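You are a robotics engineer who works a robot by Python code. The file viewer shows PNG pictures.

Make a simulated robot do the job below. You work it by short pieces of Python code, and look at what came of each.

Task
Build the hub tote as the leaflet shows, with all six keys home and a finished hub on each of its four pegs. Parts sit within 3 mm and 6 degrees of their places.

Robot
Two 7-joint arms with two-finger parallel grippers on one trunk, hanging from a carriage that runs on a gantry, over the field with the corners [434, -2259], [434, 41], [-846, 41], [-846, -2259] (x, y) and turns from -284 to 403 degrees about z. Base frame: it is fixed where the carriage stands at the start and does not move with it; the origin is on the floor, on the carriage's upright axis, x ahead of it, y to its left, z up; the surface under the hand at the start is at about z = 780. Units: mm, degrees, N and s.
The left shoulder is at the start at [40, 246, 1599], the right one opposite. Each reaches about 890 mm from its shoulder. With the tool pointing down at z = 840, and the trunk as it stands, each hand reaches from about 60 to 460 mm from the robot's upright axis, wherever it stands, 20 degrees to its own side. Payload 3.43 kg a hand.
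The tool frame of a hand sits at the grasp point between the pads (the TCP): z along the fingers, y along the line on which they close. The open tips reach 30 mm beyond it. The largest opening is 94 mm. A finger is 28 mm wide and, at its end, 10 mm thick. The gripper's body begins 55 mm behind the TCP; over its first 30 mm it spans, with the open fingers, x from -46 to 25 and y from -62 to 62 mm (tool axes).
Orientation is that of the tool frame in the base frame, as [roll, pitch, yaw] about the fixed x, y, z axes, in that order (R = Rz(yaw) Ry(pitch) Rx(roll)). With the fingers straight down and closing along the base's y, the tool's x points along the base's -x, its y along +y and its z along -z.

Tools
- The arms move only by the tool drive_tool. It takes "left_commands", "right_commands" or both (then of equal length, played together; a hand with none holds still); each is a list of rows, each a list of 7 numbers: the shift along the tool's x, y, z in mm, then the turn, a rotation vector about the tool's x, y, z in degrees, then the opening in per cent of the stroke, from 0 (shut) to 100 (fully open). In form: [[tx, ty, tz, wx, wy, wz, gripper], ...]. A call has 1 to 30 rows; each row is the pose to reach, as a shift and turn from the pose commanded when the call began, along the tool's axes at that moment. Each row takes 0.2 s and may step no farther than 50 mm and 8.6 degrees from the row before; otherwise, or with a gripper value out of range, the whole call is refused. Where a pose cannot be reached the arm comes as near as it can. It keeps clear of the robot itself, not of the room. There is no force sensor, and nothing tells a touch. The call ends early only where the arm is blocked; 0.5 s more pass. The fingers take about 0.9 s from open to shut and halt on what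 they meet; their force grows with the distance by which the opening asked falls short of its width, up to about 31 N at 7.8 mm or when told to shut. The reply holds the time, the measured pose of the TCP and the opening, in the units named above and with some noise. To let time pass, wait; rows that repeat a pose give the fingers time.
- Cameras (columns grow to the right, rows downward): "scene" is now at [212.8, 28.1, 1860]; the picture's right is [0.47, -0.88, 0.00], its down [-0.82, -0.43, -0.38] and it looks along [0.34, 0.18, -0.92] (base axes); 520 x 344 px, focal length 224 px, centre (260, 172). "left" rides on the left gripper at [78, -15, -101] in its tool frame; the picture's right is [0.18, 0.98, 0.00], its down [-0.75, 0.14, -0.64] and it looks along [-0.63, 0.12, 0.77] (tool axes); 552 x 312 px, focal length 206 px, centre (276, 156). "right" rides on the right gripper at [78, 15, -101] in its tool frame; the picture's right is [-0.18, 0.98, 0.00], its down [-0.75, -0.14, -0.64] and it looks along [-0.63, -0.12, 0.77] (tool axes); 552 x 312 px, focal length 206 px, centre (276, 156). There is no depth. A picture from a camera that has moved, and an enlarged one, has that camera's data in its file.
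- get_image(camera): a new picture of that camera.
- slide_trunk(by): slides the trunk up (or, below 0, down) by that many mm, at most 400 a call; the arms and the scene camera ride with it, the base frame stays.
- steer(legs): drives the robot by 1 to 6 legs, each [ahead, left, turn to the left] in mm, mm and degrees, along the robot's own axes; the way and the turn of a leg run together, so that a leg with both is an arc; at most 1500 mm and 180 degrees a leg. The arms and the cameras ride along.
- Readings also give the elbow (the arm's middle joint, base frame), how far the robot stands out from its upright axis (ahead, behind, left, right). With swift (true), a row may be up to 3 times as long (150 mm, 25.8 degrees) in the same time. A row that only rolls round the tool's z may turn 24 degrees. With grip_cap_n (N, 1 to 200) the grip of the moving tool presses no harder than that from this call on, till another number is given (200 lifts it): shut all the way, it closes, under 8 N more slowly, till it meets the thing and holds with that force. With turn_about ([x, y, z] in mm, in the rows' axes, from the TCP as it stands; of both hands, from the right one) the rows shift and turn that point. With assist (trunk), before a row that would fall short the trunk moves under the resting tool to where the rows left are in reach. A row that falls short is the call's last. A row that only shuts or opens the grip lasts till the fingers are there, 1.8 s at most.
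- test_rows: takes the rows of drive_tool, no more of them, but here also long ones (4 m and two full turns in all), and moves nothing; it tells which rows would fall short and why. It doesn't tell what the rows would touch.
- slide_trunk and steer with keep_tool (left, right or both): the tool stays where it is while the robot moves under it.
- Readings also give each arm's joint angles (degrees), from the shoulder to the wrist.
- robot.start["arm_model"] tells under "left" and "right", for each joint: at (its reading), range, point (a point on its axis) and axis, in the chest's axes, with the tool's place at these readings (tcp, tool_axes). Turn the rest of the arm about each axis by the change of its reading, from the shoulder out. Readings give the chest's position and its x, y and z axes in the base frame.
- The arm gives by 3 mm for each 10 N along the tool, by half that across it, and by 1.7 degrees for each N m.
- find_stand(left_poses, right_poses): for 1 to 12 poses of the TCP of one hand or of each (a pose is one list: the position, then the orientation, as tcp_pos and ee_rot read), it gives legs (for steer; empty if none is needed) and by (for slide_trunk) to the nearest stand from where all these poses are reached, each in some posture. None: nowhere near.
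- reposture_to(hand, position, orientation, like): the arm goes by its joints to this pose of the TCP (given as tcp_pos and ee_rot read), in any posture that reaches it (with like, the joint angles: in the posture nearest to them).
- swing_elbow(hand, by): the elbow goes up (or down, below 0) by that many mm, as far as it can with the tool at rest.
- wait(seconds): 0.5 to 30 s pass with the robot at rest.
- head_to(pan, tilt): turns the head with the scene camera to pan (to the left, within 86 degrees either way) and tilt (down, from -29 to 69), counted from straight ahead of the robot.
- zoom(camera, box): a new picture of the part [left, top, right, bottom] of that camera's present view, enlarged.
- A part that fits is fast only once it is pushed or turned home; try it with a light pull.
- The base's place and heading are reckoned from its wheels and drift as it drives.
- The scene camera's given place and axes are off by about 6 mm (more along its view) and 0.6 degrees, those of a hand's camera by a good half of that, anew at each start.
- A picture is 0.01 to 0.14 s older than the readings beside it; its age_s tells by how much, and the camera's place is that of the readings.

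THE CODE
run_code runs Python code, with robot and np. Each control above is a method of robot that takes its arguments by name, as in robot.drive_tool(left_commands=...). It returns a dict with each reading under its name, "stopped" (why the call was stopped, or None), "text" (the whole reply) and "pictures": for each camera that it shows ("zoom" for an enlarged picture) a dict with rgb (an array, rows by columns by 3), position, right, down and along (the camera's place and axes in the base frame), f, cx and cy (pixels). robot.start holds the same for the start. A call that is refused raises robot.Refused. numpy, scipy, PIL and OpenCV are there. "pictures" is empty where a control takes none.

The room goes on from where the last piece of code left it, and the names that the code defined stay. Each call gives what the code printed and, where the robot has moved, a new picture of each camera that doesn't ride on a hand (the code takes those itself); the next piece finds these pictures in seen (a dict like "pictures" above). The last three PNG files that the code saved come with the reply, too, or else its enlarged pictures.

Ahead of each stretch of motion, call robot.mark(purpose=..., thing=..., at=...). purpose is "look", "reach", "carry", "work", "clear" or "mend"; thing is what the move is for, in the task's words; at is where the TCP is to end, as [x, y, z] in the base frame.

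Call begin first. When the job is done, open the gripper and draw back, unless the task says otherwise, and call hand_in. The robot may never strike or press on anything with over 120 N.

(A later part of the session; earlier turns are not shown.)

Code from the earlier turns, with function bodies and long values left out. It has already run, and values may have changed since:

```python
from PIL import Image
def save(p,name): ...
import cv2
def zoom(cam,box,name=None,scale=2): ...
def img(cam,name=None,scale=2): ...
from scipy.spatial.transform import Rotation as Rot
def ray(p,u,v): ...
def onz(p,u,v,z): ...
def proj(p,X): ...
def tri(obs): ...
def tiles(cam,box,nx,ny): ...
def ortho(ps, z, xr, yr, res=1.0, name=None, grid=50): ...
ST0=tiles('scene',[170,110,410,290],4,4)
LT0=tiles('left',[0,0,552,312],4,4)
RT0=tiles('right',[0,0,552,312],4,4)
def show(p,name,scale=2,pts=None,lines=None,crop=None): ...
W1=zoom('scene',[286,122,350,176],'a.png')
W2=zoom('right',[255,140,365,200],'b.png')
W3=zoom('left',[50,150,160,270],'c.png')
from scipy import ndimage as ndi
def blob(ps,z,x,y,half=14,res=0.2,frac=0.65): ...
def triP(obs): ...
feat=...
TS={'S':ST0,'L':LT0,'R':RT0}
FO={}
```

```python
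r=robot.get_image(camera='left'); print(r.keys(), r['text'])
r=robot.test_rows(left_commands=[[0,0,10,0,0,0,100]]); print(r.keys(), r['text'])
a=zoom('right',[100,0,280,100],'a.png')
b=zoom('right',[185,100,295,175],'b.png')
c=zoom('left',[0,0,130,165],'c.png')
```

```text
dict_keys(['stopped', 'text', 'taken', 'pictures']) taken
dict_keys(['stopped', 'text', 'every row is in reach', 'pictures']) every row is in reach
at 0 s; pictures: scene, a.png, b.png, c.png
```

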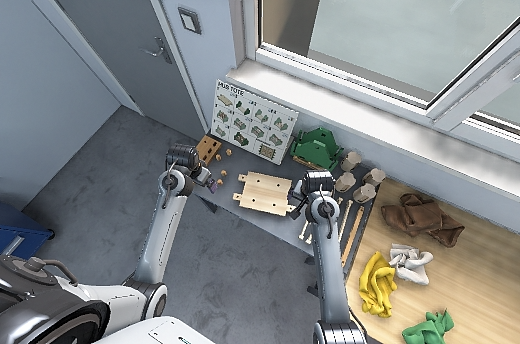

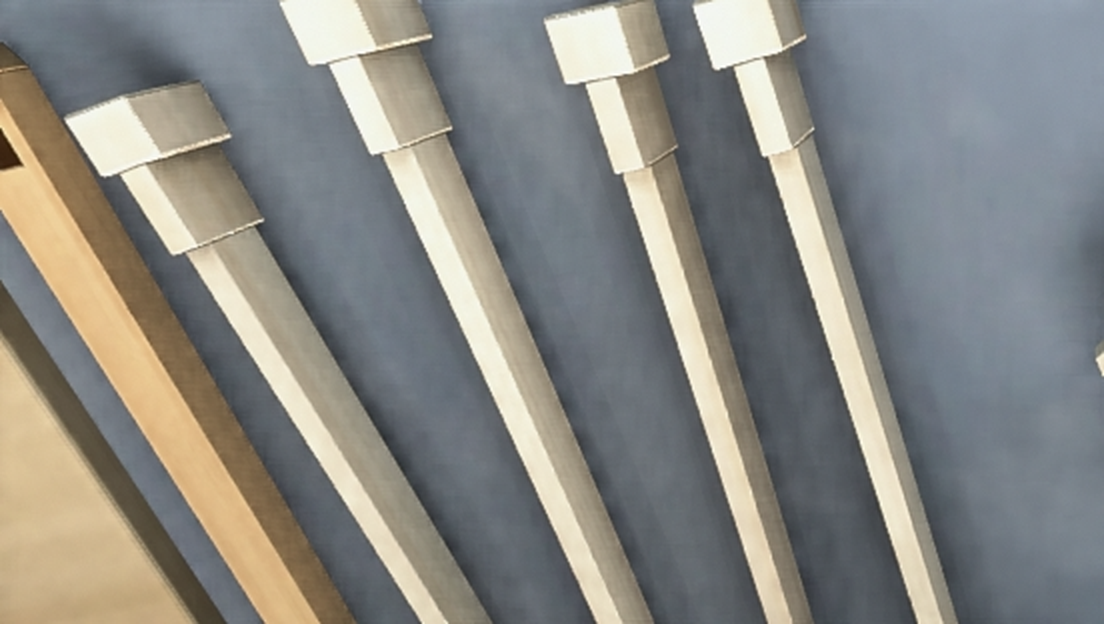

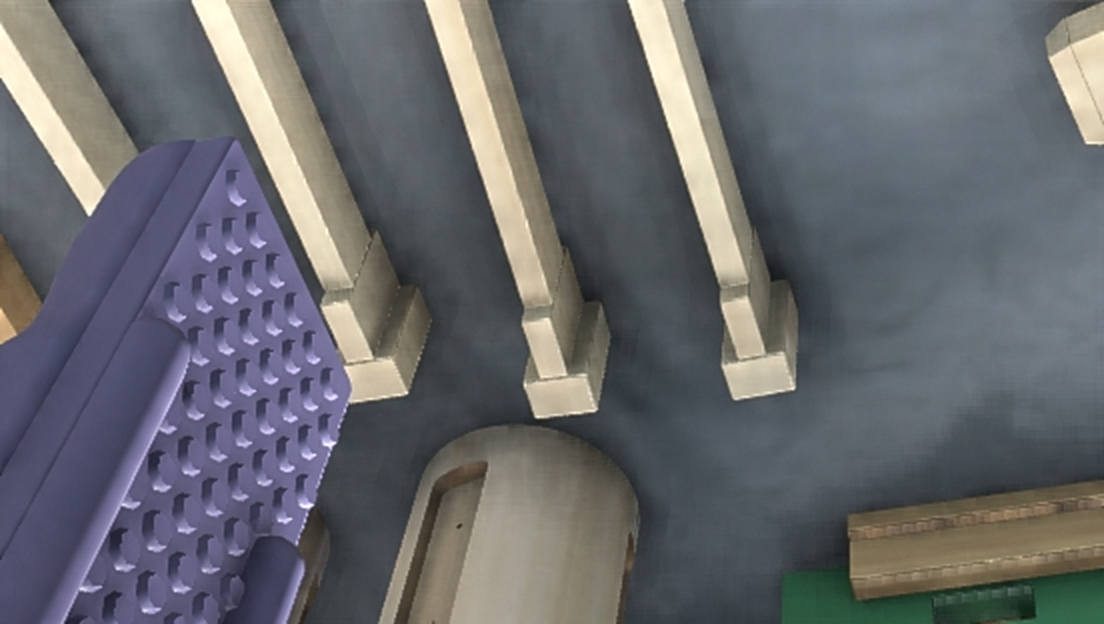

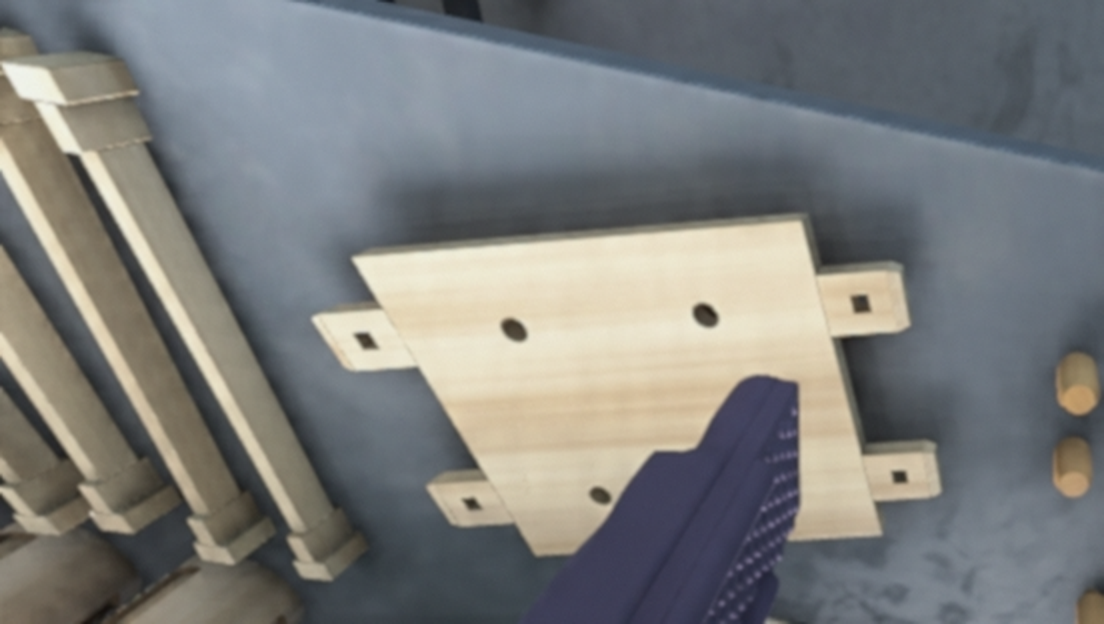

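```python
def P2(p,u,v,s=2): return (p,u/s,v/s)
def onplane(p,u,v,n,d0):
    o,d=ray(p,u,v); n=np.array(n,float); return o+d*(d0-o@n)/(d@n)
print('room wall foot',onz(*P2(W1,790,440),780),onz(*P2(W1,850,468),780))
print('wall1 bottom-left',onz(*P2(W1,163,415),784), 'R:',onz(*P2(W2,129,301),784))
# mortise corners, scene vs right
print(tri([P2(W1,281,427),P2(W2,839,303)]))
print(tri([P2(W1,351,458),P2(W2,709,319)]))
print(tri([P2(W1,511,531),P2(W2,433,353)]))
print(tri([P2(W1,585,564),P2(W2,311,371)]))
print('top right corner w1',tri([P2(W1,604,318),P2(W3,433,500)]))
print('top right corner w2',tri([P2(W1,683,150),P2(W3,500,579)]))
for nm,uv in dict(tl=(462,260),tr=(604,318),bl=(163,415),sh=(298,310),sh2=(670,485),ear=(199,273),ear2=(768,527),hole1=(494,306),hole2=(543,327),hole3=(529,354),hole4=(480,332),slotL1=(202,382),slotL2=(222,391),slotR1=(651,586),slotR2=(672,595),m1=(281,427),m2=(351,458),m3=(511,531),m4=(585,564)).items():
    print(nm,onplane(*P2(W1,*uv),(1,0,0),762).round(1))
S1=zoom('scene',[215,40,420,190],'a.png')
ortho(ST0,780,(600,1000),(-400,400),0.8,'b.png')
```

```text
room wall foot [887.79634505 -95.82251935 780.        ] [ 887.2117815 -122.6904764  780.       ]
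wall1 bottom-left [772.19673196 142.58308306 784.        ] R: [760.79952905 -87.22834975 784.        ]
(array([780.57672389,  96.46689811, 801.23334492]), [1.4, 1.4])
(array([783.5654698 ,  64.43202397, 797.35736755]), [0.5, 0.5])
(array([785.71229803,  -7.87935511, 794.05324369]), [0.4, 0.4])
(array([785.4591371 , -40.72432696, 795.08934661]), [0.9, 0.9])
top right corner w1 (array([777.23112888,   4.47694388, 985.8605256 ]), [4.3, 4.3])
top right corner w2 (array([853.54781235,   4.6277868 , 986.03012583]), [3.7, 3.7])
tl [ 762.    53.7 1001.2]
tr [ 762.     2.1 1003.9]
bl [762.  140.5 803.6]
sh [762.  101.7 925.4]
sh2 [762.  -47.4 920.7]
ear [762.  141.5 920.3]
ear2 [762.  -84.7 922.1]
hole1 [762.   37.2 982.7]
hole2 [762.   18.9 983.1]
hole3 [762.   19.  963.2]
hole4 [762.   37.8 963.3]
slotL1 [762.  128.7 843.6]
slotL2 [762.  119.9 843.7]
slotR1 [762.  -62.8 845. ]
slotR2 [762.  -71.3 845.5]
m1 [762.   92.9 836.9]
m2 [762.   62.6 837.8]
m3 [762.   -6.  838.2]
m4 [762.  -37.  838.9]
at 0 s; pictures: a.png, b.png
```

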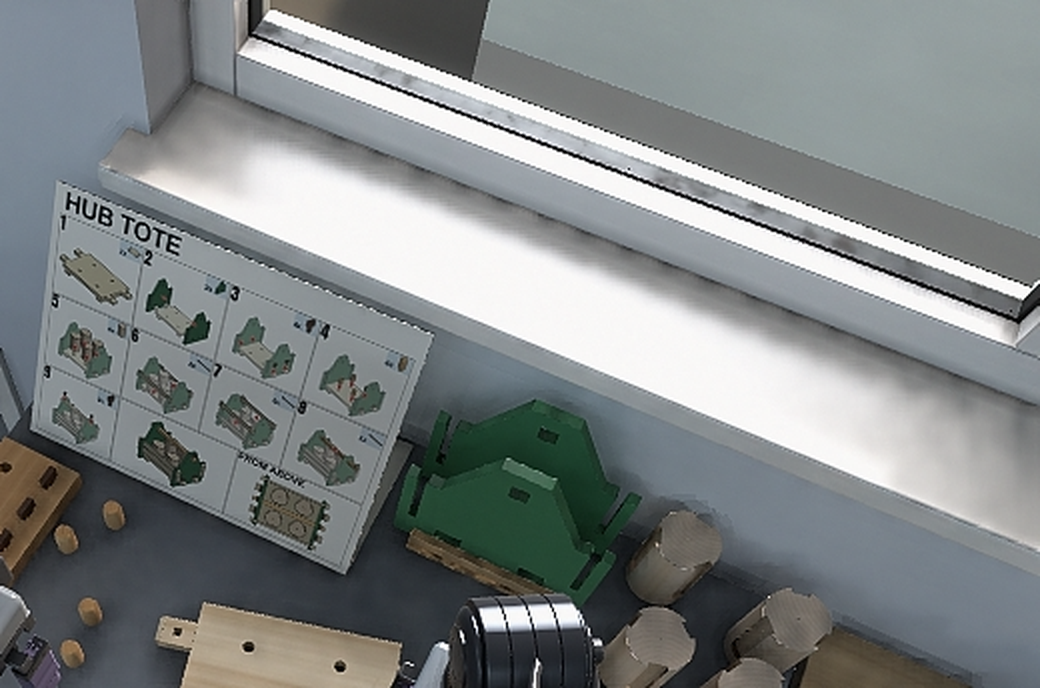

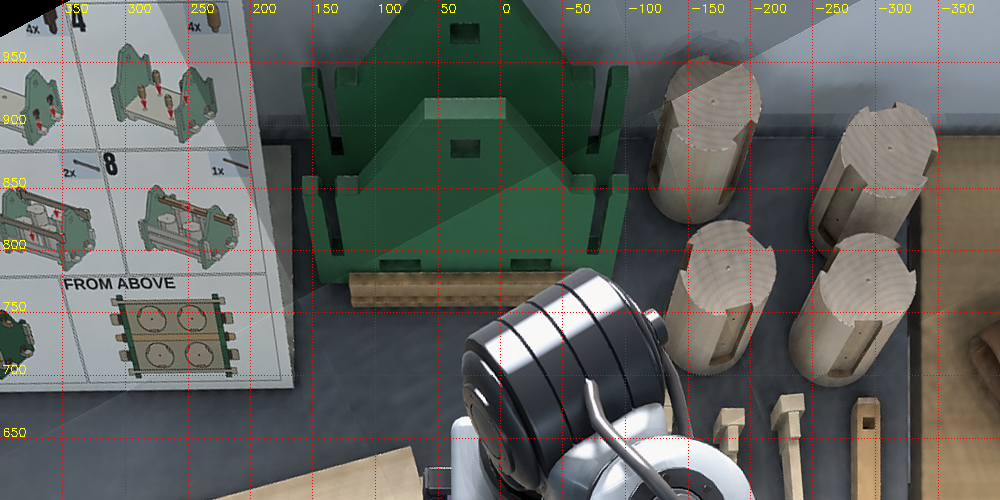

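```python
S2=zoom('scene',[215,50,265,90],'a.png')
for xw in (895,905,915):
    A=onplane(*P2(S1,133,128),(1,0,0),xw); print(xw,A.round(),onz(*P2(S1,99,163),A[2]).round(), onz(*P2(S1,1000,525),A[2]).round(),onz(*P2(S1,195,83),A[2]).round())
R1=zoom('right',[0,200,130,312],'b.png')
L1=zoom('left',[0,230,130,312],'c.png')
```

```text
895 [ 895.  531. 1091.] [ 839.  537. 1091.] [ 851. -339. 1091.] [ 978.  506. 1091.]
905 [ 905.  538. 1080.] [ 848.  544. 1080.] [ 861. -344. 1080.] [ 990.  513. 1080.]
915 [ 915.  545. 1069.] [ 858.  552. 1069.] [ 870. -350. 1069.] [1001.  520. 1069.]
at 0 s; pictures: a.png, b.png, c.png
```

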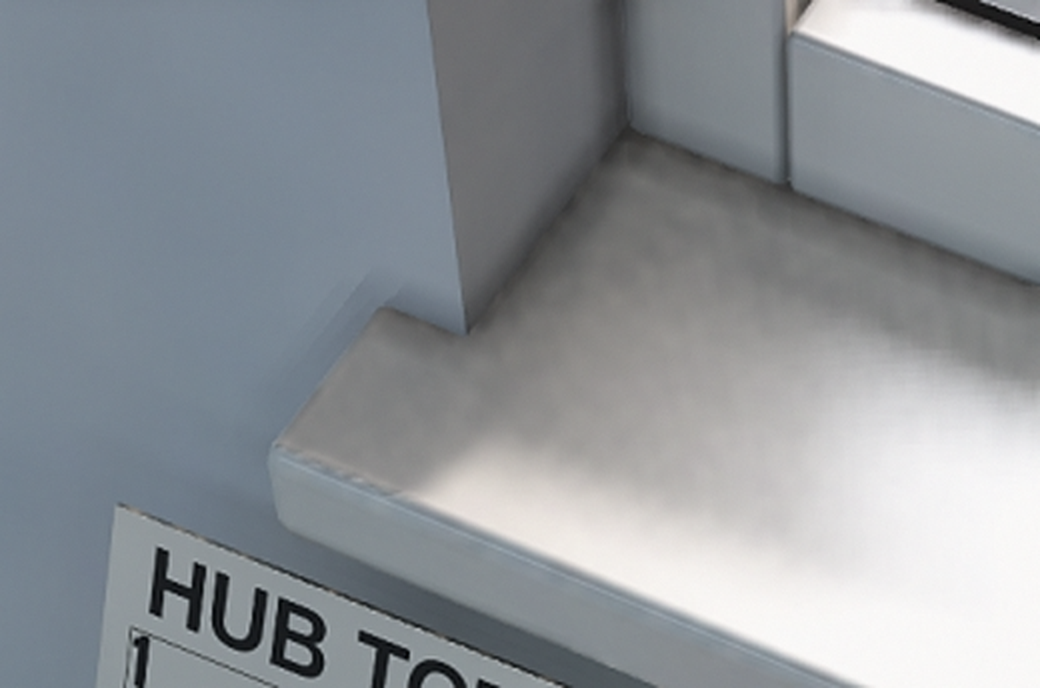

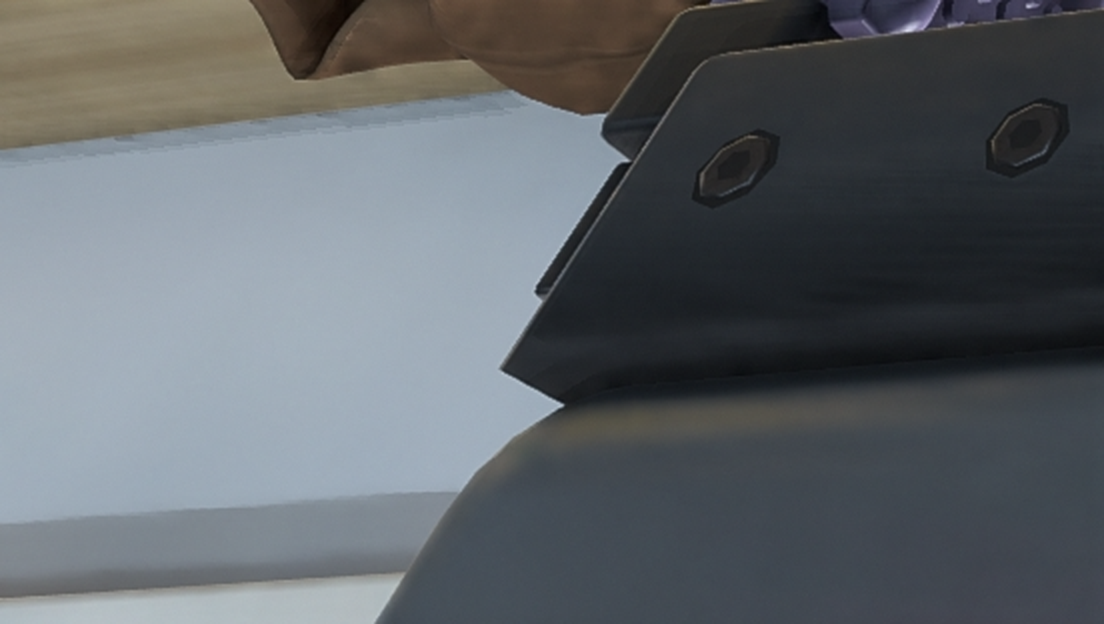

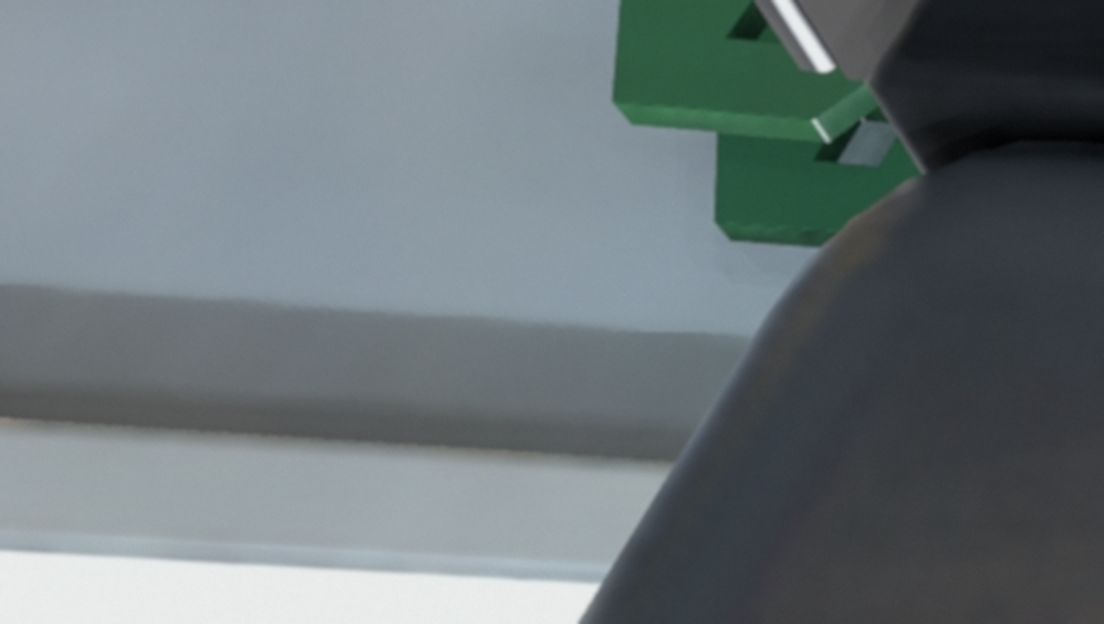

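```python
def xz_inter(obs):
    A=[];b=[]
    for p,u,v in obs:
        o,d=ray(p,u,v); n=np.array([-d[2],d[0]]);n/=np.linalg.norm(n);A.append(n);b.append(n@o[[0,2]])
    return np.linalg.lstsq(np.array(A),np.array(b),rcond=None)[0].round(1)
print('sill top front',xz_inter([P2(S1,600,362),P2(L1,500,575)]))
print('sill bottom front',xz_inter([P2(S1,600,385),P2(L1,500,450)]),xz_inter([P2(S1,600,385),P2(R1,300,580)]))
print('wall x', xz_inter([P2(S1,1000,662),P2(R1,300,122)]))
print('leaflet top right', [onz(*P2(S1,432,333),z).round() for z in (1000,1050,1080,1100)], 'bottom right',onz(*P2(S1,347,572),780).round(),'bl',onz(*P2(S1,31,428),780).round())
print('leaflet top left', [onz(*P2(S1,57,180),z).round() for z in (1000,1050,1080,1100)])
```

```text
sill top front [ 863.3 1073.7]
sill bottom front [ 862.3 1045.1] [ 867.4 1038.7]
wall x [1014.3  664.4]
leaflet top right [array([ 877.,  178., 1000.]), array([ 839.,  169., 1050.]), array([ 816.,  164., 1080.]), array([ 800.,  161., 1100.])] bottom right [694. 165. 780.] bl [687. 593. 780.]
leaflet top left [array([ 871.,  625., 1000.]), array([ 833.,  590., 1050.]), array([ 810.,  569., 1080.]), array([ 794.,  555., 1100.])]
at 0 s; pictures: none, as the robot has not moved
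```

```python
AM=robot.start['arm_model']
def fk(side,q,full=False):
    m=AM[side]; R=np.eye(3); t=np.zeros(3); pts=[];axs=[]
    for i in range(7):
        a=np.array(m['axis'][i]);a=a/np.linalg.norm(a); p=np.array(m['point'][i])
        pts.append(R@p+t); axs.append(R@a)
        Ri=Rot.from_rotvec(a*np.radians(q[i]-m['at'][i])).as_matrix(); ti=p-Ri@p
        t=R@ti+t; R=R@Ri
    P=R@np.array(m['tcp'])+t; Rt=R@np.array(m['tool_axes']).T
    return (P,Rt,np.array(pts),np.array(axs)) if full else (P,Rt)
for s in ('left','right'):
    P,Rt,pts,axs=fk(s,[0]*7,True); print(s,P.round(1),Rt.round(2).tolist()); print(pts.round(1).tolist()); print(axs.round(2).tolist())
FR1=zoom('right',[170,105,240,175],'a.png'); FR2=zoom('right',[320,80,400,150],'b.png'); 
FL1=zoom('left',[170,90,240,160],'c.png')
```

```text
left [  40.   246.2 -890. ] [[-1.0, -0.0, -0.0], [-0.0, 1.0, -0.0], [0.0, -0.0, -1.0]]
[[40.0, 173.2, 0.0], [40.0, 246.2, 0.0], [40.0, 246.2, -101.6], [71.2, 246.2, -338.7], [39.9, 246.1, -621.8], [40.0, 246.2, -700.0], [40.0, 246.2, -755.0]]
[[0.0, -1.0, 0.0], [1.0, 0.0, -0.0], [-0.0, -0.0, 1.0], [-0.0, -1.0, 0.0], [1.0, -0.0, -0.0], [-0.0, -1.0, 0.0], [0.0, 0.0, 1.0]]
right [  40.  -246.1 -890. ] [[-1.0, 0.0, 0.0], [0.0, 1.0, 0.0], [-0.0, 0.0, -1.0]]
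[[40.0, -173.2, 0.0], [40.0, -246.2, 0.0], [40.0, -246.1, -101.7], [71.2, -246.2, -338.8], [40.1, -246.1, -621.9], [40.0, -246.1, -700.0], [40.0, -246.1, -755.0]]
[[0.0, -1.0, 0.0], [-1.0, 0.0, -0.0], [0.0, 0.0, -1.0], [-0.0, -1.0, -0.0], [-1.0, 0.0, -0.0], [-0.0, -1.0, -0.0], [0.0, 0.0, -1.0]]
at 0 s; pictures: a.png, b.png, c.png
```

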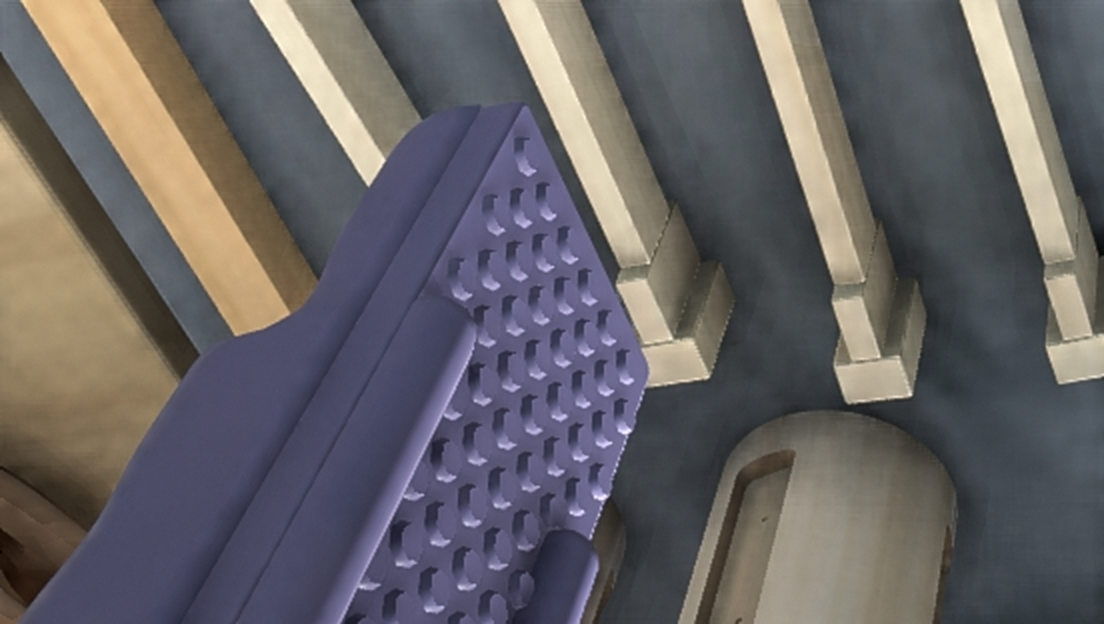

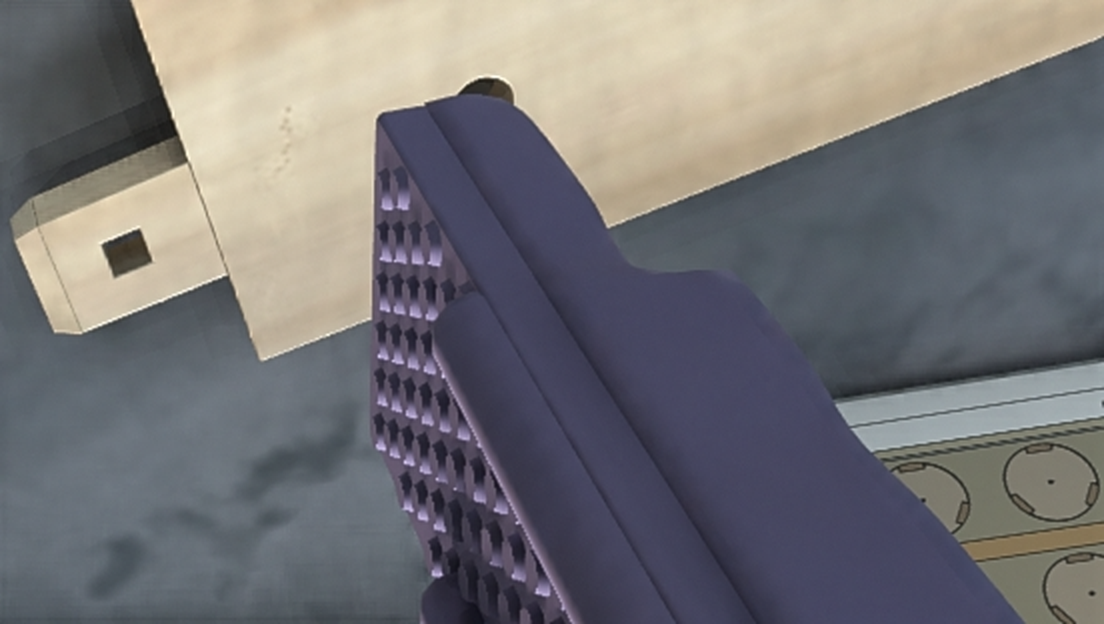

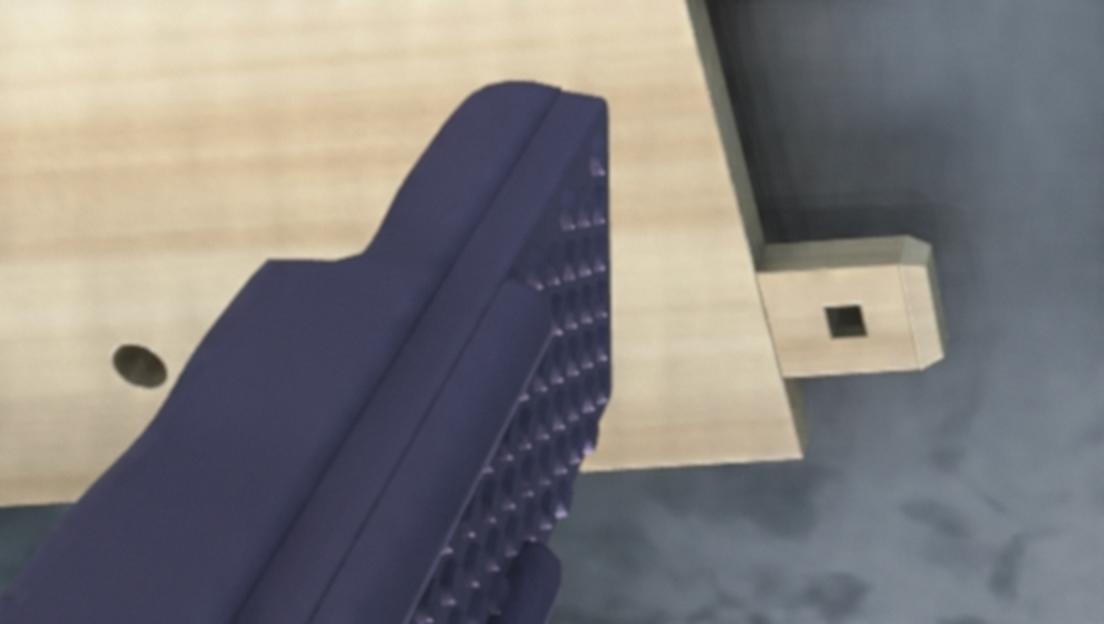

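```python
FL2=zoom('left',[315,105,385,175],'a.png')
def mount(side):
    s=1 if side=='left' else -1
    rt=np.array([0.1849*s,0.9827,0]); al=np.array([-0.6311,0.1187*s,0.7666]); rt/=np.linalg.norm(rt); al-=rt*(al@rt); al/=np.linalg.norm(al); dn=np.cross(al,rt)
    return np.array([77.8,-14.7*s,-101.0]),np.stack([rt,dn,al],1)
def intool(p,side):
    t,R=mount(side); q=dict(p); q.update(position=t,right=R[:,0],down=R[:,1],along=R[:,2]); return q
for p,side,uv,y in [(FR1,'right',(527,103),-47),(FR1,'right',(649,375),-47),(FR2,'right',(379,115),47),(FR2,'right',(373,445),47),(FL1,'left',(607,100),-47),(FL1,'left',(612,398),-47)]:
    q=intool(p,side); print(side,onplane(*P2(q,*uv),(0,1,0),y).round(1), onplane(*P2(q,*uv),(0,0,1),30).round(1))
BR=zoom('right',[80,150,470,312],'b.png'); BL=zoom('left',[80,150,470,312],'c.png')
```

```text
right [ 19.4 -47.   22.6] [ 15.9 -50.7  30. ]
right [ -6.2 -47.   21.6] [-12.  -51.2  30. ]
right [14.3 47.  32.4] [15.5 46.4 30. ]
right [-15.9  47.   32.9] [-13.8  46.3  30. ]
left [  8.8 -47.   31.4] [  9.5 -46.6  30. ]
left [-19.4 -47.   31.6] [-18.2 -46.6  30. ]
at 0 s; pictures: a.png, b.png, c.png
```

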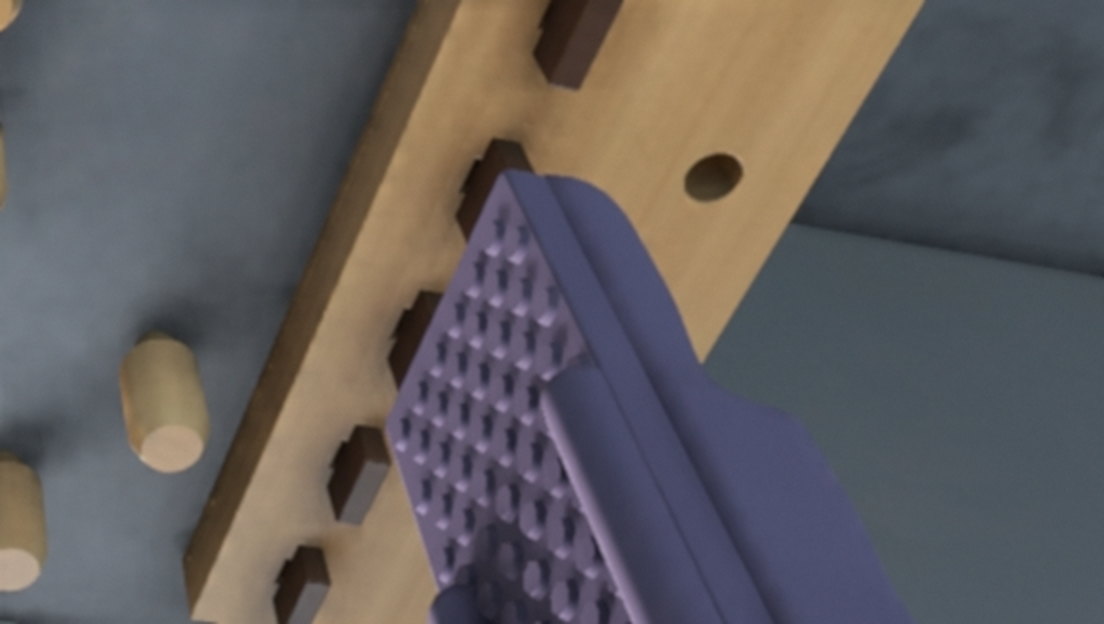

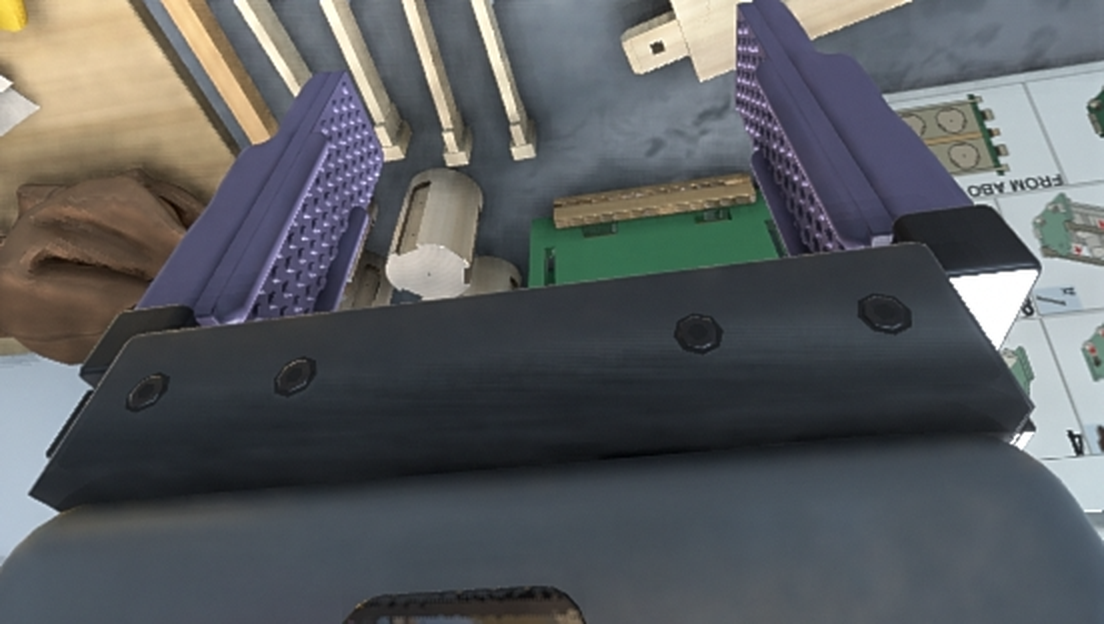

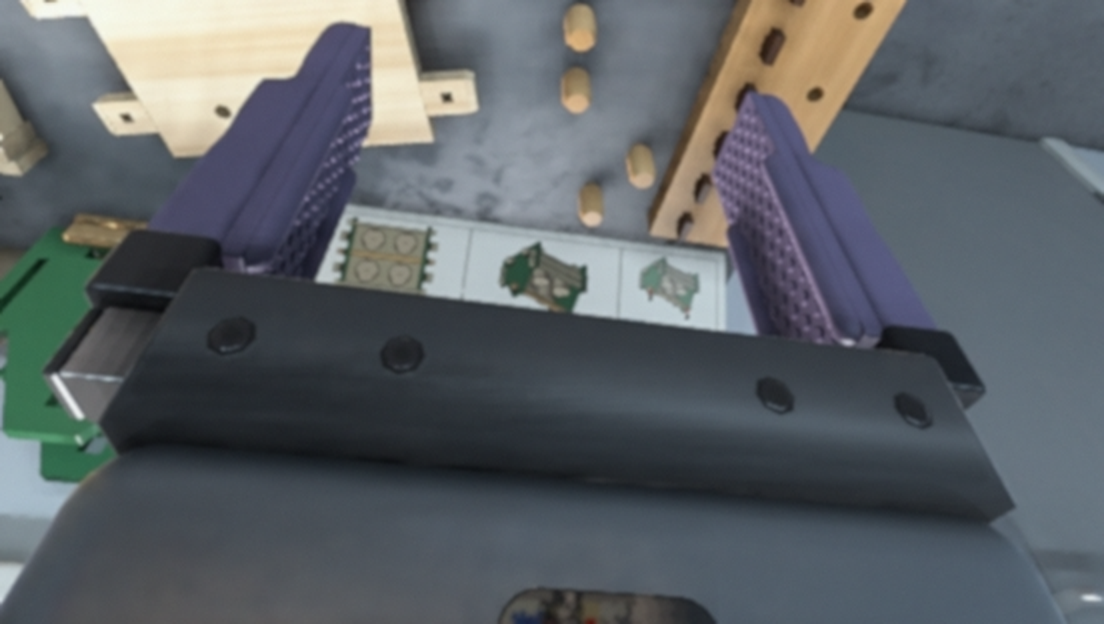

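```python
from scipy.optimize import least_squares
def camR(p): return np.stack([p['right'],p['down'],p['along']],1).astype(float)
def orthon(R):
    U,_,V=np.linalg.svd(R); return U@V
def corr(p,d,e=None):
    R=orthon(camR(p)); t=np.array(p['position'],float)+R@d[:3]; R2=R@Rot.from_rotvec(np.radians(d[3:6])).as_matrix()
    if e is not None:
        t=t+e[:3]; R2=Rot.from_rotvec(np.radians(e[3:6])).as_matrix()@R2
    q=dict(p); q.update(position=t,right=R2[:,0],down=R2[:,1],along=R2[:,2]); return q
def nrm(p,u,v): return np.array([(u-p['cx'])/p['f'],(v-p['cy'])/p['f']])
def pn(q,X):
    X=np.asarray(X)-q['position']; z=X@q['along']; return np.array([X@q['right']/z,X@q['down']/z])
# gripper observations: (side, name, normalized coords, sigma)
GO=[]
def gadd(side,p,name,u,v,sig): GO.append((side,name,nrm(p,u/2,v/2),sig/2/p['f']))
for nm,uv in dict(sA=(146,391),sB=(296,375),sC=(699,333),sD=(885,313),cLm=(30,493),cLp=(1033,404)).items(): gadd('right',BR,nm,*uv,1.2)
for nm,uv in dict(sA=(231,335),sB=(402,354),sC=(775,395),sD=(913,410),cLm=(101,423),cLp=(1015,505)).items(): gadd('left',BL,nm,*uv,1.2)
gadd('right',FR1,'fmn',527,103,2);gadd('right',FR1,'fmf',649,375,3);gadd('right',FR2,'fpn',379,115,2);gadd('right',FR2,'fpf',373,445,3)
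gadd('left',FL1,'fmn',607,100,2);gadd('left',FL1,'fmf',612,398,3);gadd('left',FL2,'fpn',506,170,2);gadd('left',FL2,'fpf',386,428,3)
g0=np.array([17,-66,40,22, 17,-75,48, 14,47.5,30.]); gs=np.array([10,10,10,10, 10,10,10, 0.3,1.0,0.4])
def gpt(name,g):
    xs,zs,a,b,xc,zc,yc,fw,fy,fz=g
    return dict(sA=(xs,-a,zs),sB=(xs,-b,zs),sC=(xs,b,zs),sD=(xs,a,zs),cLm=(xc,-yc,zc),cLp=(xc,yc,zc),fmn=(fw,-fy,fz),fmf=(-fw,-fy,fz),fpn=(fw,fy,fz),fpf=(-fw,fy,fz))[name]
# world observations: (view id, point name, normalized coords, sigma); views: id -> (camera, picture)
VIEWS={'S0':('scene',ST0[0]),'L0':('left',LT0[0]),'R0':('right',RT0[0])}
WO=[]
for (k,c),P in FO.items():
    p=TS[c][0]; q=corr(p,np.zeros(6)); WO.append((c+'0',k,pn(p,P),0.0006))
CAL={'left':np.zeros(6),'right':np.zeros(6),'scene':np.zeros(6)}
WP={}
def bundle(prior=None,verbose=True,views=None):
    global G
    wo=[w for w in WO if views is None or w[0] in views]
    names=sorted({w[1] for w in wo if sum(1 for x in wo if x[1]==w[1])>=2}); wo=[w for w in wo if w[1] in names]
    vs=sorted({w[0] for w in wo})
    X0=[]
    for n in names:
        ob=[]
        for v,k,m,s in wo:
            if k==n:
                q=corr(VIEWS[v][1],CAL[VIEWS[v][0]]); ob.append((q['position'],q['position']+q['along']+q['right']*m[0]+q['down']*m[1]))
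        X0.append(triP(ob)[0])
    x0=np.r_[CAL['left'],CAL['right'],CAL['scene'],g0,np.zeros(6*len(vs)),np.ravel(X0)]
    def un(x):
        return {'left':x[:6],'right':x[6:12],'scene':x[12:18]},x[18:28],dict(zip(vs,x[28:28+6*len(vs)].reshape(-1,6))),dict(zip(names,x[28+6*len(vs):].reshape(-1,3)))
    def f(x,det=False):
        c,g,e,W=un(x); r=[c['left']/[3,3,3,.3,.3,.3],c['right']/[3,3,3,.3,.3,.3],c['scene']/[5,5,7,.5,.5,.5],(g-g0)/gs]
        for v in vs: r.append(e[v]/(VIEWS[v][2] if len(VIEWS[v])>2 else np.array([.6,.6,.6,.08,.08,.08])))
        qt={s:corr(intool(BR,s),c[s]) for s in ('left','right')}; rg=[];rw=[]
        for s,n,m,sg in GO: rg.append((pn(qt[s],gpt(n,g))-m)/sg)
        qs={v:corr(VIEWS[v][1],c[VIEWS[v][0]],e[v]) for v in vs}
        for v,k,m,sg in wo: rw.append((pn(qs[v],W[k])-m)/sg)
        if det: return rg,rw
        r+=rg+rw
        if prior: r.append(np.array(prior(W)))
        return np.concatenate(r)
    sol=least_squares(f,x0,loss='soft_l1',f_scale=2.5); c,g,e,W=un(sol.x)
    C=np.linalg.inv(sol.jac.T@sol.jac); sd=np.sqrt(np.diag(C))
    CAL.update(c); WP.update(W); G=g
    if verbose:
        for i,s in enumerate(('left','right','scene')): print(s,c[s].round(2),'sd',sd[6*i:6*i+6].round(2))
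        print('g',g.round(2)); rg,rw=f(sol.x,True)
        print('grip res',np.round([np.linalg.norm(a) for a in rg],1)); print('big world res',[(w[0],w[1],round(float(np.linalg.norm(a)),1)) for w,a in zip(wo,rw) if np.linalg.norm(a)>2.0])
        for v in vs: print(v,e[v].round(2))
        for n in names: print(n,W[n].round(1),end='; ')
    return e
np.set_printoptions(suppress=True,linewidth=160)
bundle();
```

```text
left [ 0.17 -2.95 -2.95  0.23 -0.25 -0.1 ] sd [0.29 0.62 1.64 0.2  0.11 0.06]
right [ 2.03  0.74  2.46  0.06  0.22 -0.23] sd [0.32 0.63 1.58 0.2  0.12 0.07]
scene [-1.47  1.   10.04 -0.17 -0.13  0.32] sd [4.44 4.41 3.92 0.25 0.24 0.18]
g [ 24.38 -64.32  39.68  21.75  23.9  -74.44  47.1   13.96  48.07  29.95]
grip res [0.8 0.6 0.6 1.  0.4 1.1 0.7 0.4 0.2 0.2 0.8 0.2 1.1 1.4 0.5 3.3 0.1 0.6 0.6 0.4]
big world res []
L0 [-0.34  0.02 -0.23  0.01  0.06 -0.  ]
R0 [ 0.34 -0.05  0.3   0.02 -0.06 -0.02]
S0 [ 0.    0.02 -0.06  0.    0.01 -0.01]
h1 [543.  217.7 813.7]; h2 [568.7 120.9 814.1]; h3 [446.3 191.8 814.7]; h4 [472.1  95.2 814.3]; q1 [522.6 293.7 814.4]; q2 [588.9  44.7 814.2]; q3 [425.7 268.1 815.3]; q4 [492.5  18.9 814.3];
at 0 s; pictures: none, as the robot has not moved
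```

```python
def unit(v): v=np.array(v,float); return v/np.linalg.norm(v)
def toolR(z,x):
    z=unit(z); x=np.array(x,float); x=unit(x-z*(x@z)); return np.stack([x,np.cross(z,x),z],1)
def hd(a): return np.array([np.cos(np.radians(a)),np.sin(np.radians(a)),0])
UP=np.array([0,0,1.]); DN=-UP
def down(a): return toolR(DN,hd(a))          # camera side toward heading a
def lean(a,al): return toolR(DN*np.cos(np.radians(al))-hd(a)*np.sin(np.radians(al)),hd(a))   # hand leans toward heading a, camera on that side
def ik(side,P,R,chest,q0,Rc=np.eye(3),it=80):
    lo,hi=np.array(AM[side]['range']).T; q=np.array(q0,float); P=Rc.T@(np.array(P)-chest); R=Rc.T@R
    for i in range(it):
        p,r,pts,axs=fk(side,q,True); e=np.r_[(P-p)/300,Rot.from_matrix(R@r.T).as_rotvec()]
        J=np.r_[np.cross(axs,p-pts).T/300,axs.T]; Ji=J.T@np.linalg.inv(J@J.T+1e-3*np.eye(6))
        mid=(lo+hi)/2; s=(q-mid)/((hi-lo)/2); gr=-0.15*s**5
        dq=Ji@e+(np.eye(7)-Ji@J)@gr*(i<it-15); dq*=min(1,0.3/np.abs(dq).max()); q=np.clip(q+np.degrees(dq),lo,hi)
    p,r,pts,axs=fk(side,q,True)
    err=np.linalg.norm(P-p)+5*np.degrees(np.linalg.norm(Rot.from_matrix(R@r.T).as_rotvec()))
    return q,err,min((q-lo).min(),(hi-q).min()),Rc@pts[3]+chest
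C0=np.array([507.5,156.4,0]); U=hd(15); E=hd(-75)
def T0(u,e,z): return C0+U*u+E*e+UP*z
poses={'left':{'wall1':((775,28,990),down(270)),'wall1b':((775,28,990),down(90)),'wallL':(T0(0,-118,985),down(195)),
 'key0':((400,545,860),lean(90,27)),'key5':((640,545,860),lean(90,27)),'kL1':(T0(-50,-150,860),lean(105,27)),'kR1':(T0(-50,150,860),lean(-75,27)),'kR2':(T0(50,150,860),lean(-75,27)),
 'peg':((620,435,850),down(180)),'pegL':(T0(50,-50,850),down(-75)),'pegR':(T0(50,50,850),down(105)),'pegR2':(T0(-50,50,850),down(105)),'hkR':(T0(0,140,1000),down(-75)),'bar':(T0(0,50,985),down(105))},
'right':{'w2':((840,28,975),toolR(hd(45),hd(135))),'w2b':((840,28,975),toolR(hd(0),DN)),'wall':((775,28,990),down(270)),'wallR':(T0(0,118,985),down(195)),'hub':((850,-160,930),down(270)),'hub2':((720,-270,930),down(180)),
 'hubL':(T0(50,-50,950),down(-75)),'hubL2':(T0(-50,-50,950),down(-75)),'hubR':(T0(-50,50,950),down(105)),'rail':((530,-75,830),down(180)),'bar':((530,-290,815),down(180)),'railN':(T0(-96,0,870),down(-75)),'railF':(T0(96,0,870),down(-75)),'bar2':(T0(0,280,985),down(-75))}}
for (x,h,z) in [(180,0,1400),(220,0,1400),(220,10,1400),(260,10,1430)]:
    Rc=Rot.from_euler('z',h,degrees=True).as_matrix(); ch=np.array([x,35,z]); print('stand',x,h,z)
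    for s in poses:
        out=[]
        for n,(P,R) in poses[s].items():
            q,err,m,el=ik(s,P,R,ch,AM[s]['at'],Rc); out.append(f"{n}:{'X%d'%err if err>2 else 'm%d'%m}/z{el[2]:.0f}")
        print('  ',s,' '.join(out))
```

```text
stand 180 0 1400
   left wall1:m5/z1175 wall1b:m7/z1175 wallL:m3/z1075 key0:X15/z1076 key5:m23/z1155 kL1:X19/z1087 kR1:m0/z1094 kR2:m8/z1120 peg:m24/z1066 pegL:m22/z1060 pegR:m22/z1061 pegR2:m23/z1063 hkR:X10/z1076 bar:m1/z1060
   right w2:m9/z1124 w2b:m18/z1128 wall:m8/z1185 wallR:m2/z1066 hub:m22/z1226 hub2:m15/z1091 hubL:m2/z1109 hubL2:m9/z1076 hubR:m6/z1067 rail:m26/z1060 bar:m21/z1062 railN:m20/z1062 railF:m4/z1138 bar2:m1/z1061
stand 220 0 1400
   left wall1:m9/z1144 wall1b:m8/z1136 wallL:m5/z1091 key0:X23/z1073 key5:m11/z1121 kL1:X68/z1091 kR1:X11/z1084 kR2:m3/z1103 peg:m22/z1061 pegL:m23/z1065 pegR:m23/z1060 pegR2:m24/z1069 hkR:X16/z1071 bar:m1/z1062
   right w2:m15/z1087 w2b:m22/z1105 wall:m8/z1134 wallR:m1/z1062 hub:m26/z1189 hub2:m13/z1076 hubL:m4/z1097 hubL2:m9/z1071 hubR:m6/z1065 rail:m27/z1065 bar:m19/z1067 railN:m19/z1060 railF:m6/z1110 bar2:m1/z1060
stand 220 10 1400
   left wall1:X9/z1174 wall1b:m0/z1180 wallL:m3/z1073 key0:X14/z1077 key5:m24/z1158 kL1:X16/z1092 kR1:m1/z1094 kR2:m5/z1121 peg:m24/z1067 pegL:m22/z1060 pegR:m22/z1061 pegR2:m23/z1062 hkR:X8/z1077 bar:m1/z1060
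   right w2:m18/z1071 w2b:m21/z1088 wall:m8/z1106 wallR:m1/z1061 hub:m20/z1129 hub2:m11/z1066 hubL:m10/z1083 hubL2:m8/z1066 hubR:m5/z1066 rail:m28/z1074 bar:m12/z1076 railN:m19/z1060 railF:m12/z1088 bar2:m2/z1065
stand 260 10 1430
   left wall1:m2/z1172 wall1b:m3/z1170 wallL:m10/z1120 key0:m1/z1103 key5:m24/z1165 kL1:X130/z1119 kR1:m4/z1116 kR2:m7/z1137 peg:m23/z1092 pegL:m26/z1094 pegR:m27/z1090 pegR2:m29/z1097 hkR:m2/z1101 bar:m6/z1092
   right w2:m21/z1093 w2b:m21/z1104 wall:m9/z1117 wallR:m6/z1093 hub:m21/z1132 hub2:m15/z1091 hubL:m12/z1106 hubL2:m12/z1093 hubR:m10/z1096 rail:m33/z1113 bar:m22/z1118 railN:m24/z1090 railF:m14/z1111 bar2:m9/z1106
at 0 s; pictures: none, as the robot has not moved
```

```python
import time
def rodr(a,t):
    K=np.array([[0,-a[2],a[1]],[a[2],0,-a[0]],[-a[1],a[0],0]]); return np.eye(3)+np.sin(t)*K+(1-np.cos(t))*K@K
Z0={s:fk(s,[0]*7,True) for s in ('left','right')}
def ik_all(side,P,R,chest,Rc=np.eye(3)):
    # all postures, by sampling joint 7 (then joints 5, 6 and the elbow follow numerically)
    return None
def best_ik(side,P,R,chest,Rc=np.eye(3)):
    b=None
    for q0 in ([20,10,0,80,0,-90,0],[20,40,40*(1 if side=='left' else -1)*-1,90,0,-90,0]):
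        r=ik(side,P,R,chest,q0,Rc,it=45)
        sc=r[2] if r[1]<2 else -r[1]
        if b is None or sc>b[0]: b=(sc,r)
        if sc>12: break
    return b
t=time.time()
for (x,h,z) in [(200,0,1480),(250,0,1480),(200,10,1480),(250,10,1480),(250,0,1530),(250,10,1530),(300,10,1530),(250,20,1500)]:
    Rc=Rot.from_euler('z',h,degrees=True).as_matrix(); ch=np.array([x,35,z]); print('stand',x,h,z)
    for s in poses:
        print('  ',s,' '.join(f"{n}:{best_ik(s,P,R,ch,Rc)[0]:.0f}" for n,(P,R) in poses[s].items()))
print(time.time()-t)
```

```text
stand 200 0 1480
   left wall1:4 wall1b:11 wallL:18 key0:12 key5:16 kL1:22 kR1:7 kR2:3 peg:28 pegL:17 pegR:28 pegR2:35 hkR:10 bar:14
   right w2:7 w2b:2 wall:12 wallR:15 hub:-8 hub2:25 hubL:4 hubL2:13 hubR:19 rail:26 bar:24 railN:24 railF:3 bar2:14
stand 250 0 1480
   left wall1:8 wall1b:11 wallL:15 key0:15 key5:24 kL1:26 kR1:12 kR2:7 peg:25 pegL:18 pegR:32 pegR2:38 hkR:10 bar:15
   right w2:1 w2b:9 wall:12 wallR:14 hub:27 hub2:24 hubL:7 hubL2:16 hubR:19 rail:29 bar:23 railN:26 railF:8 bar2:15
stand 200 10 1480
   left wall1:-59 wall1b:-48 wallL:16 key0:13 key5:-25 kL1:17 kR1:1 kR2:-104 peg:28 pegL:16 pegR:25 pegR2:31 hkR:12 bar:14
   right w2:8 w2b:13 wall:17 wallR:14 hub:33 hub2:25 hubL:10 hubL2:17 hubR:19 rail:26 bar:20 railN:28 railF:13 bar2:15
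stand 250 10 1480
   left wall1:0 wall1b:4 wallL:19 key0:11 key5:18 kL1:21 kR1:5 kR2:0 peg:27 pegL:19 pegR:28 pegR2:36 hkR:10 bar:14
   right w2:3 w2b:18 wall:16 wallR:15 hub:32 hub2:23 hubL:12 hubL2:19 hubR:19 rail:29 bar:19 railN:30 railF:15 bar2:16
stand 250 0 1530
   left wall1:5 wall1b:13 wallL:23 key0:16 key5:8 kL1:21 kR1:4 kR2:2 peg:28 pegL:16 pegR:32 pegR2:38 hkR:18 bar:23
   right w2:9 w2b:2 wall:15 wallR:22 hub:20 hub2:25 hubL:7 hubL2:16 hubR:24 rail:28 bar:26 railN:25 railF:3 bar2:23
stand 250 10 1530
   left wall1:-11 wall1b:3 wallL:26 key0:18 key5:-28 kL1:19 kR1:-3 kR2:-155 peg:29 pegL:16 pegR:28 pegR2:35 hkR:19 bar:22
   right w2:11 w2b:8 wall:20 wallR:23 hub:34 hub2:24 hubL:13 hubL2:20 hubR:27 rail:28 bar:23 railN:29 railF:13 bar2:22
stand 300 10 1530
   left wall1:3 wall1b:9 wallL:23 key0:16 key5:14 kL1:19 kR1:3 kR2:0 peg:28 pegL:18 pegR:33 pegR2:39 hkR:19 bar:24
   right w2:4 w2b:12 wall:19 wallR:24 hub:33 hub2:21 hubL:15 hubL2:21 hubR:29 rail:31 bar:22 railN:29 railF:16 bar2:25
stand 250 20 1500
   left wall1:-144 wall1b:-140 wallL:19 key0:20 key5:-36 kL1:18 kR1:-19 kR2:-165 peg:27 pegL:17 pegR:24 pegR2:32 hkR:15 bar:17
   right w2:6 w2b:22 wall:19 wallR:19 hub:33 hub2:20 hubL:17 hubL2:23 hubR:23 rail:27 bar:17 railN:33 railF:21 bar2:16
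3.331963062286377
at 0 s; pictures: none, as the robot has not moved
```

```python
LOG=[]
def rd(r):
    global LAST
    LAST=r; LOG.append({k:v for k,v in r.items() if k!='pictures'})
    return r
def brief(r=None):
    r=r or LAST
    print('t',r.get('t'),'stopped',r['stopped'])
    for s in ('left','right'): print(' ',s,r[s+'_tcp_pos'],r[s+'_ee_rot'],'w',r[s+'_grip_width'],'q',r[s+'_joint angles'],'elb',r[s+'_elbow'])
    print('  chest',r['chest position'],r['robot x, y, heading'])
robot.mark(purpose='reach',thing='end wall',at=[775,28,990])
r=rd(robot.slide_trunk(by=-90)); print(r['text'])
LT1=tiles('left',[0,0,552,208],4,3); RT1=tiles('right',[0,0,552,208],4,3)
L1f=img('left','a.png'); R1f=img('right','b.png')
for p in (L1f,R1f,LT1[0],RT1[0]): print(p['position'],p['along'])
```

```text
t: 1.6
left_tcp_pos: [356.1, 349.4, 1009.6]
left_ee_rot: [180.0, 0.1, 180.0]
left_grip_width: 94.1
left_joint angles: [-9.8, -3.0, 17.6, 110.0, 0.7, -99.8, -18.5]
left_elbow: [13.7, 236.4, 1173.0]
right_tcp_pos: [462.8, -8.5, 1000.2]
right_ee_rot: [-179.9, -0.1, -180.0]
right_grip_width: 94.1
right_joint angles: [13.8, -7.7, -27.5, 78.9, -3.6, -94.7, 32.1]
right_elbow: [148.1, -185.5, 1193.4]
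trunk travel left (down, up): [-662.0, 119.0]
robot x, y, heading: [2.5, 3.7, 0.2]
stands out: [516.0, 94.0, 411.0, 311.0]
chest position: [0.7, 0.4, 1508.9]
chest axes: [[1.0, 0.0, 0.0], [0.0, 1.0, 0.0], [0.0, 0.0, 1.0]]
head pan, tilt: [28.0, 67.5]
[ 279.8  334.5 1113.3] [ 0.6316  0.118  -0.7662]
[ 384.4    5.3 1100.8] [ 0.632  -0.1181 -0.7659]
[ 279.8  334.5 1113.3] [ 0.6316  0.118  -0.7662]
[ 384.4    5.3 1100.8] [ 0.632  -0.1181 -0.7659]
at 2 s; pictures: scene, a.png, b.png
```

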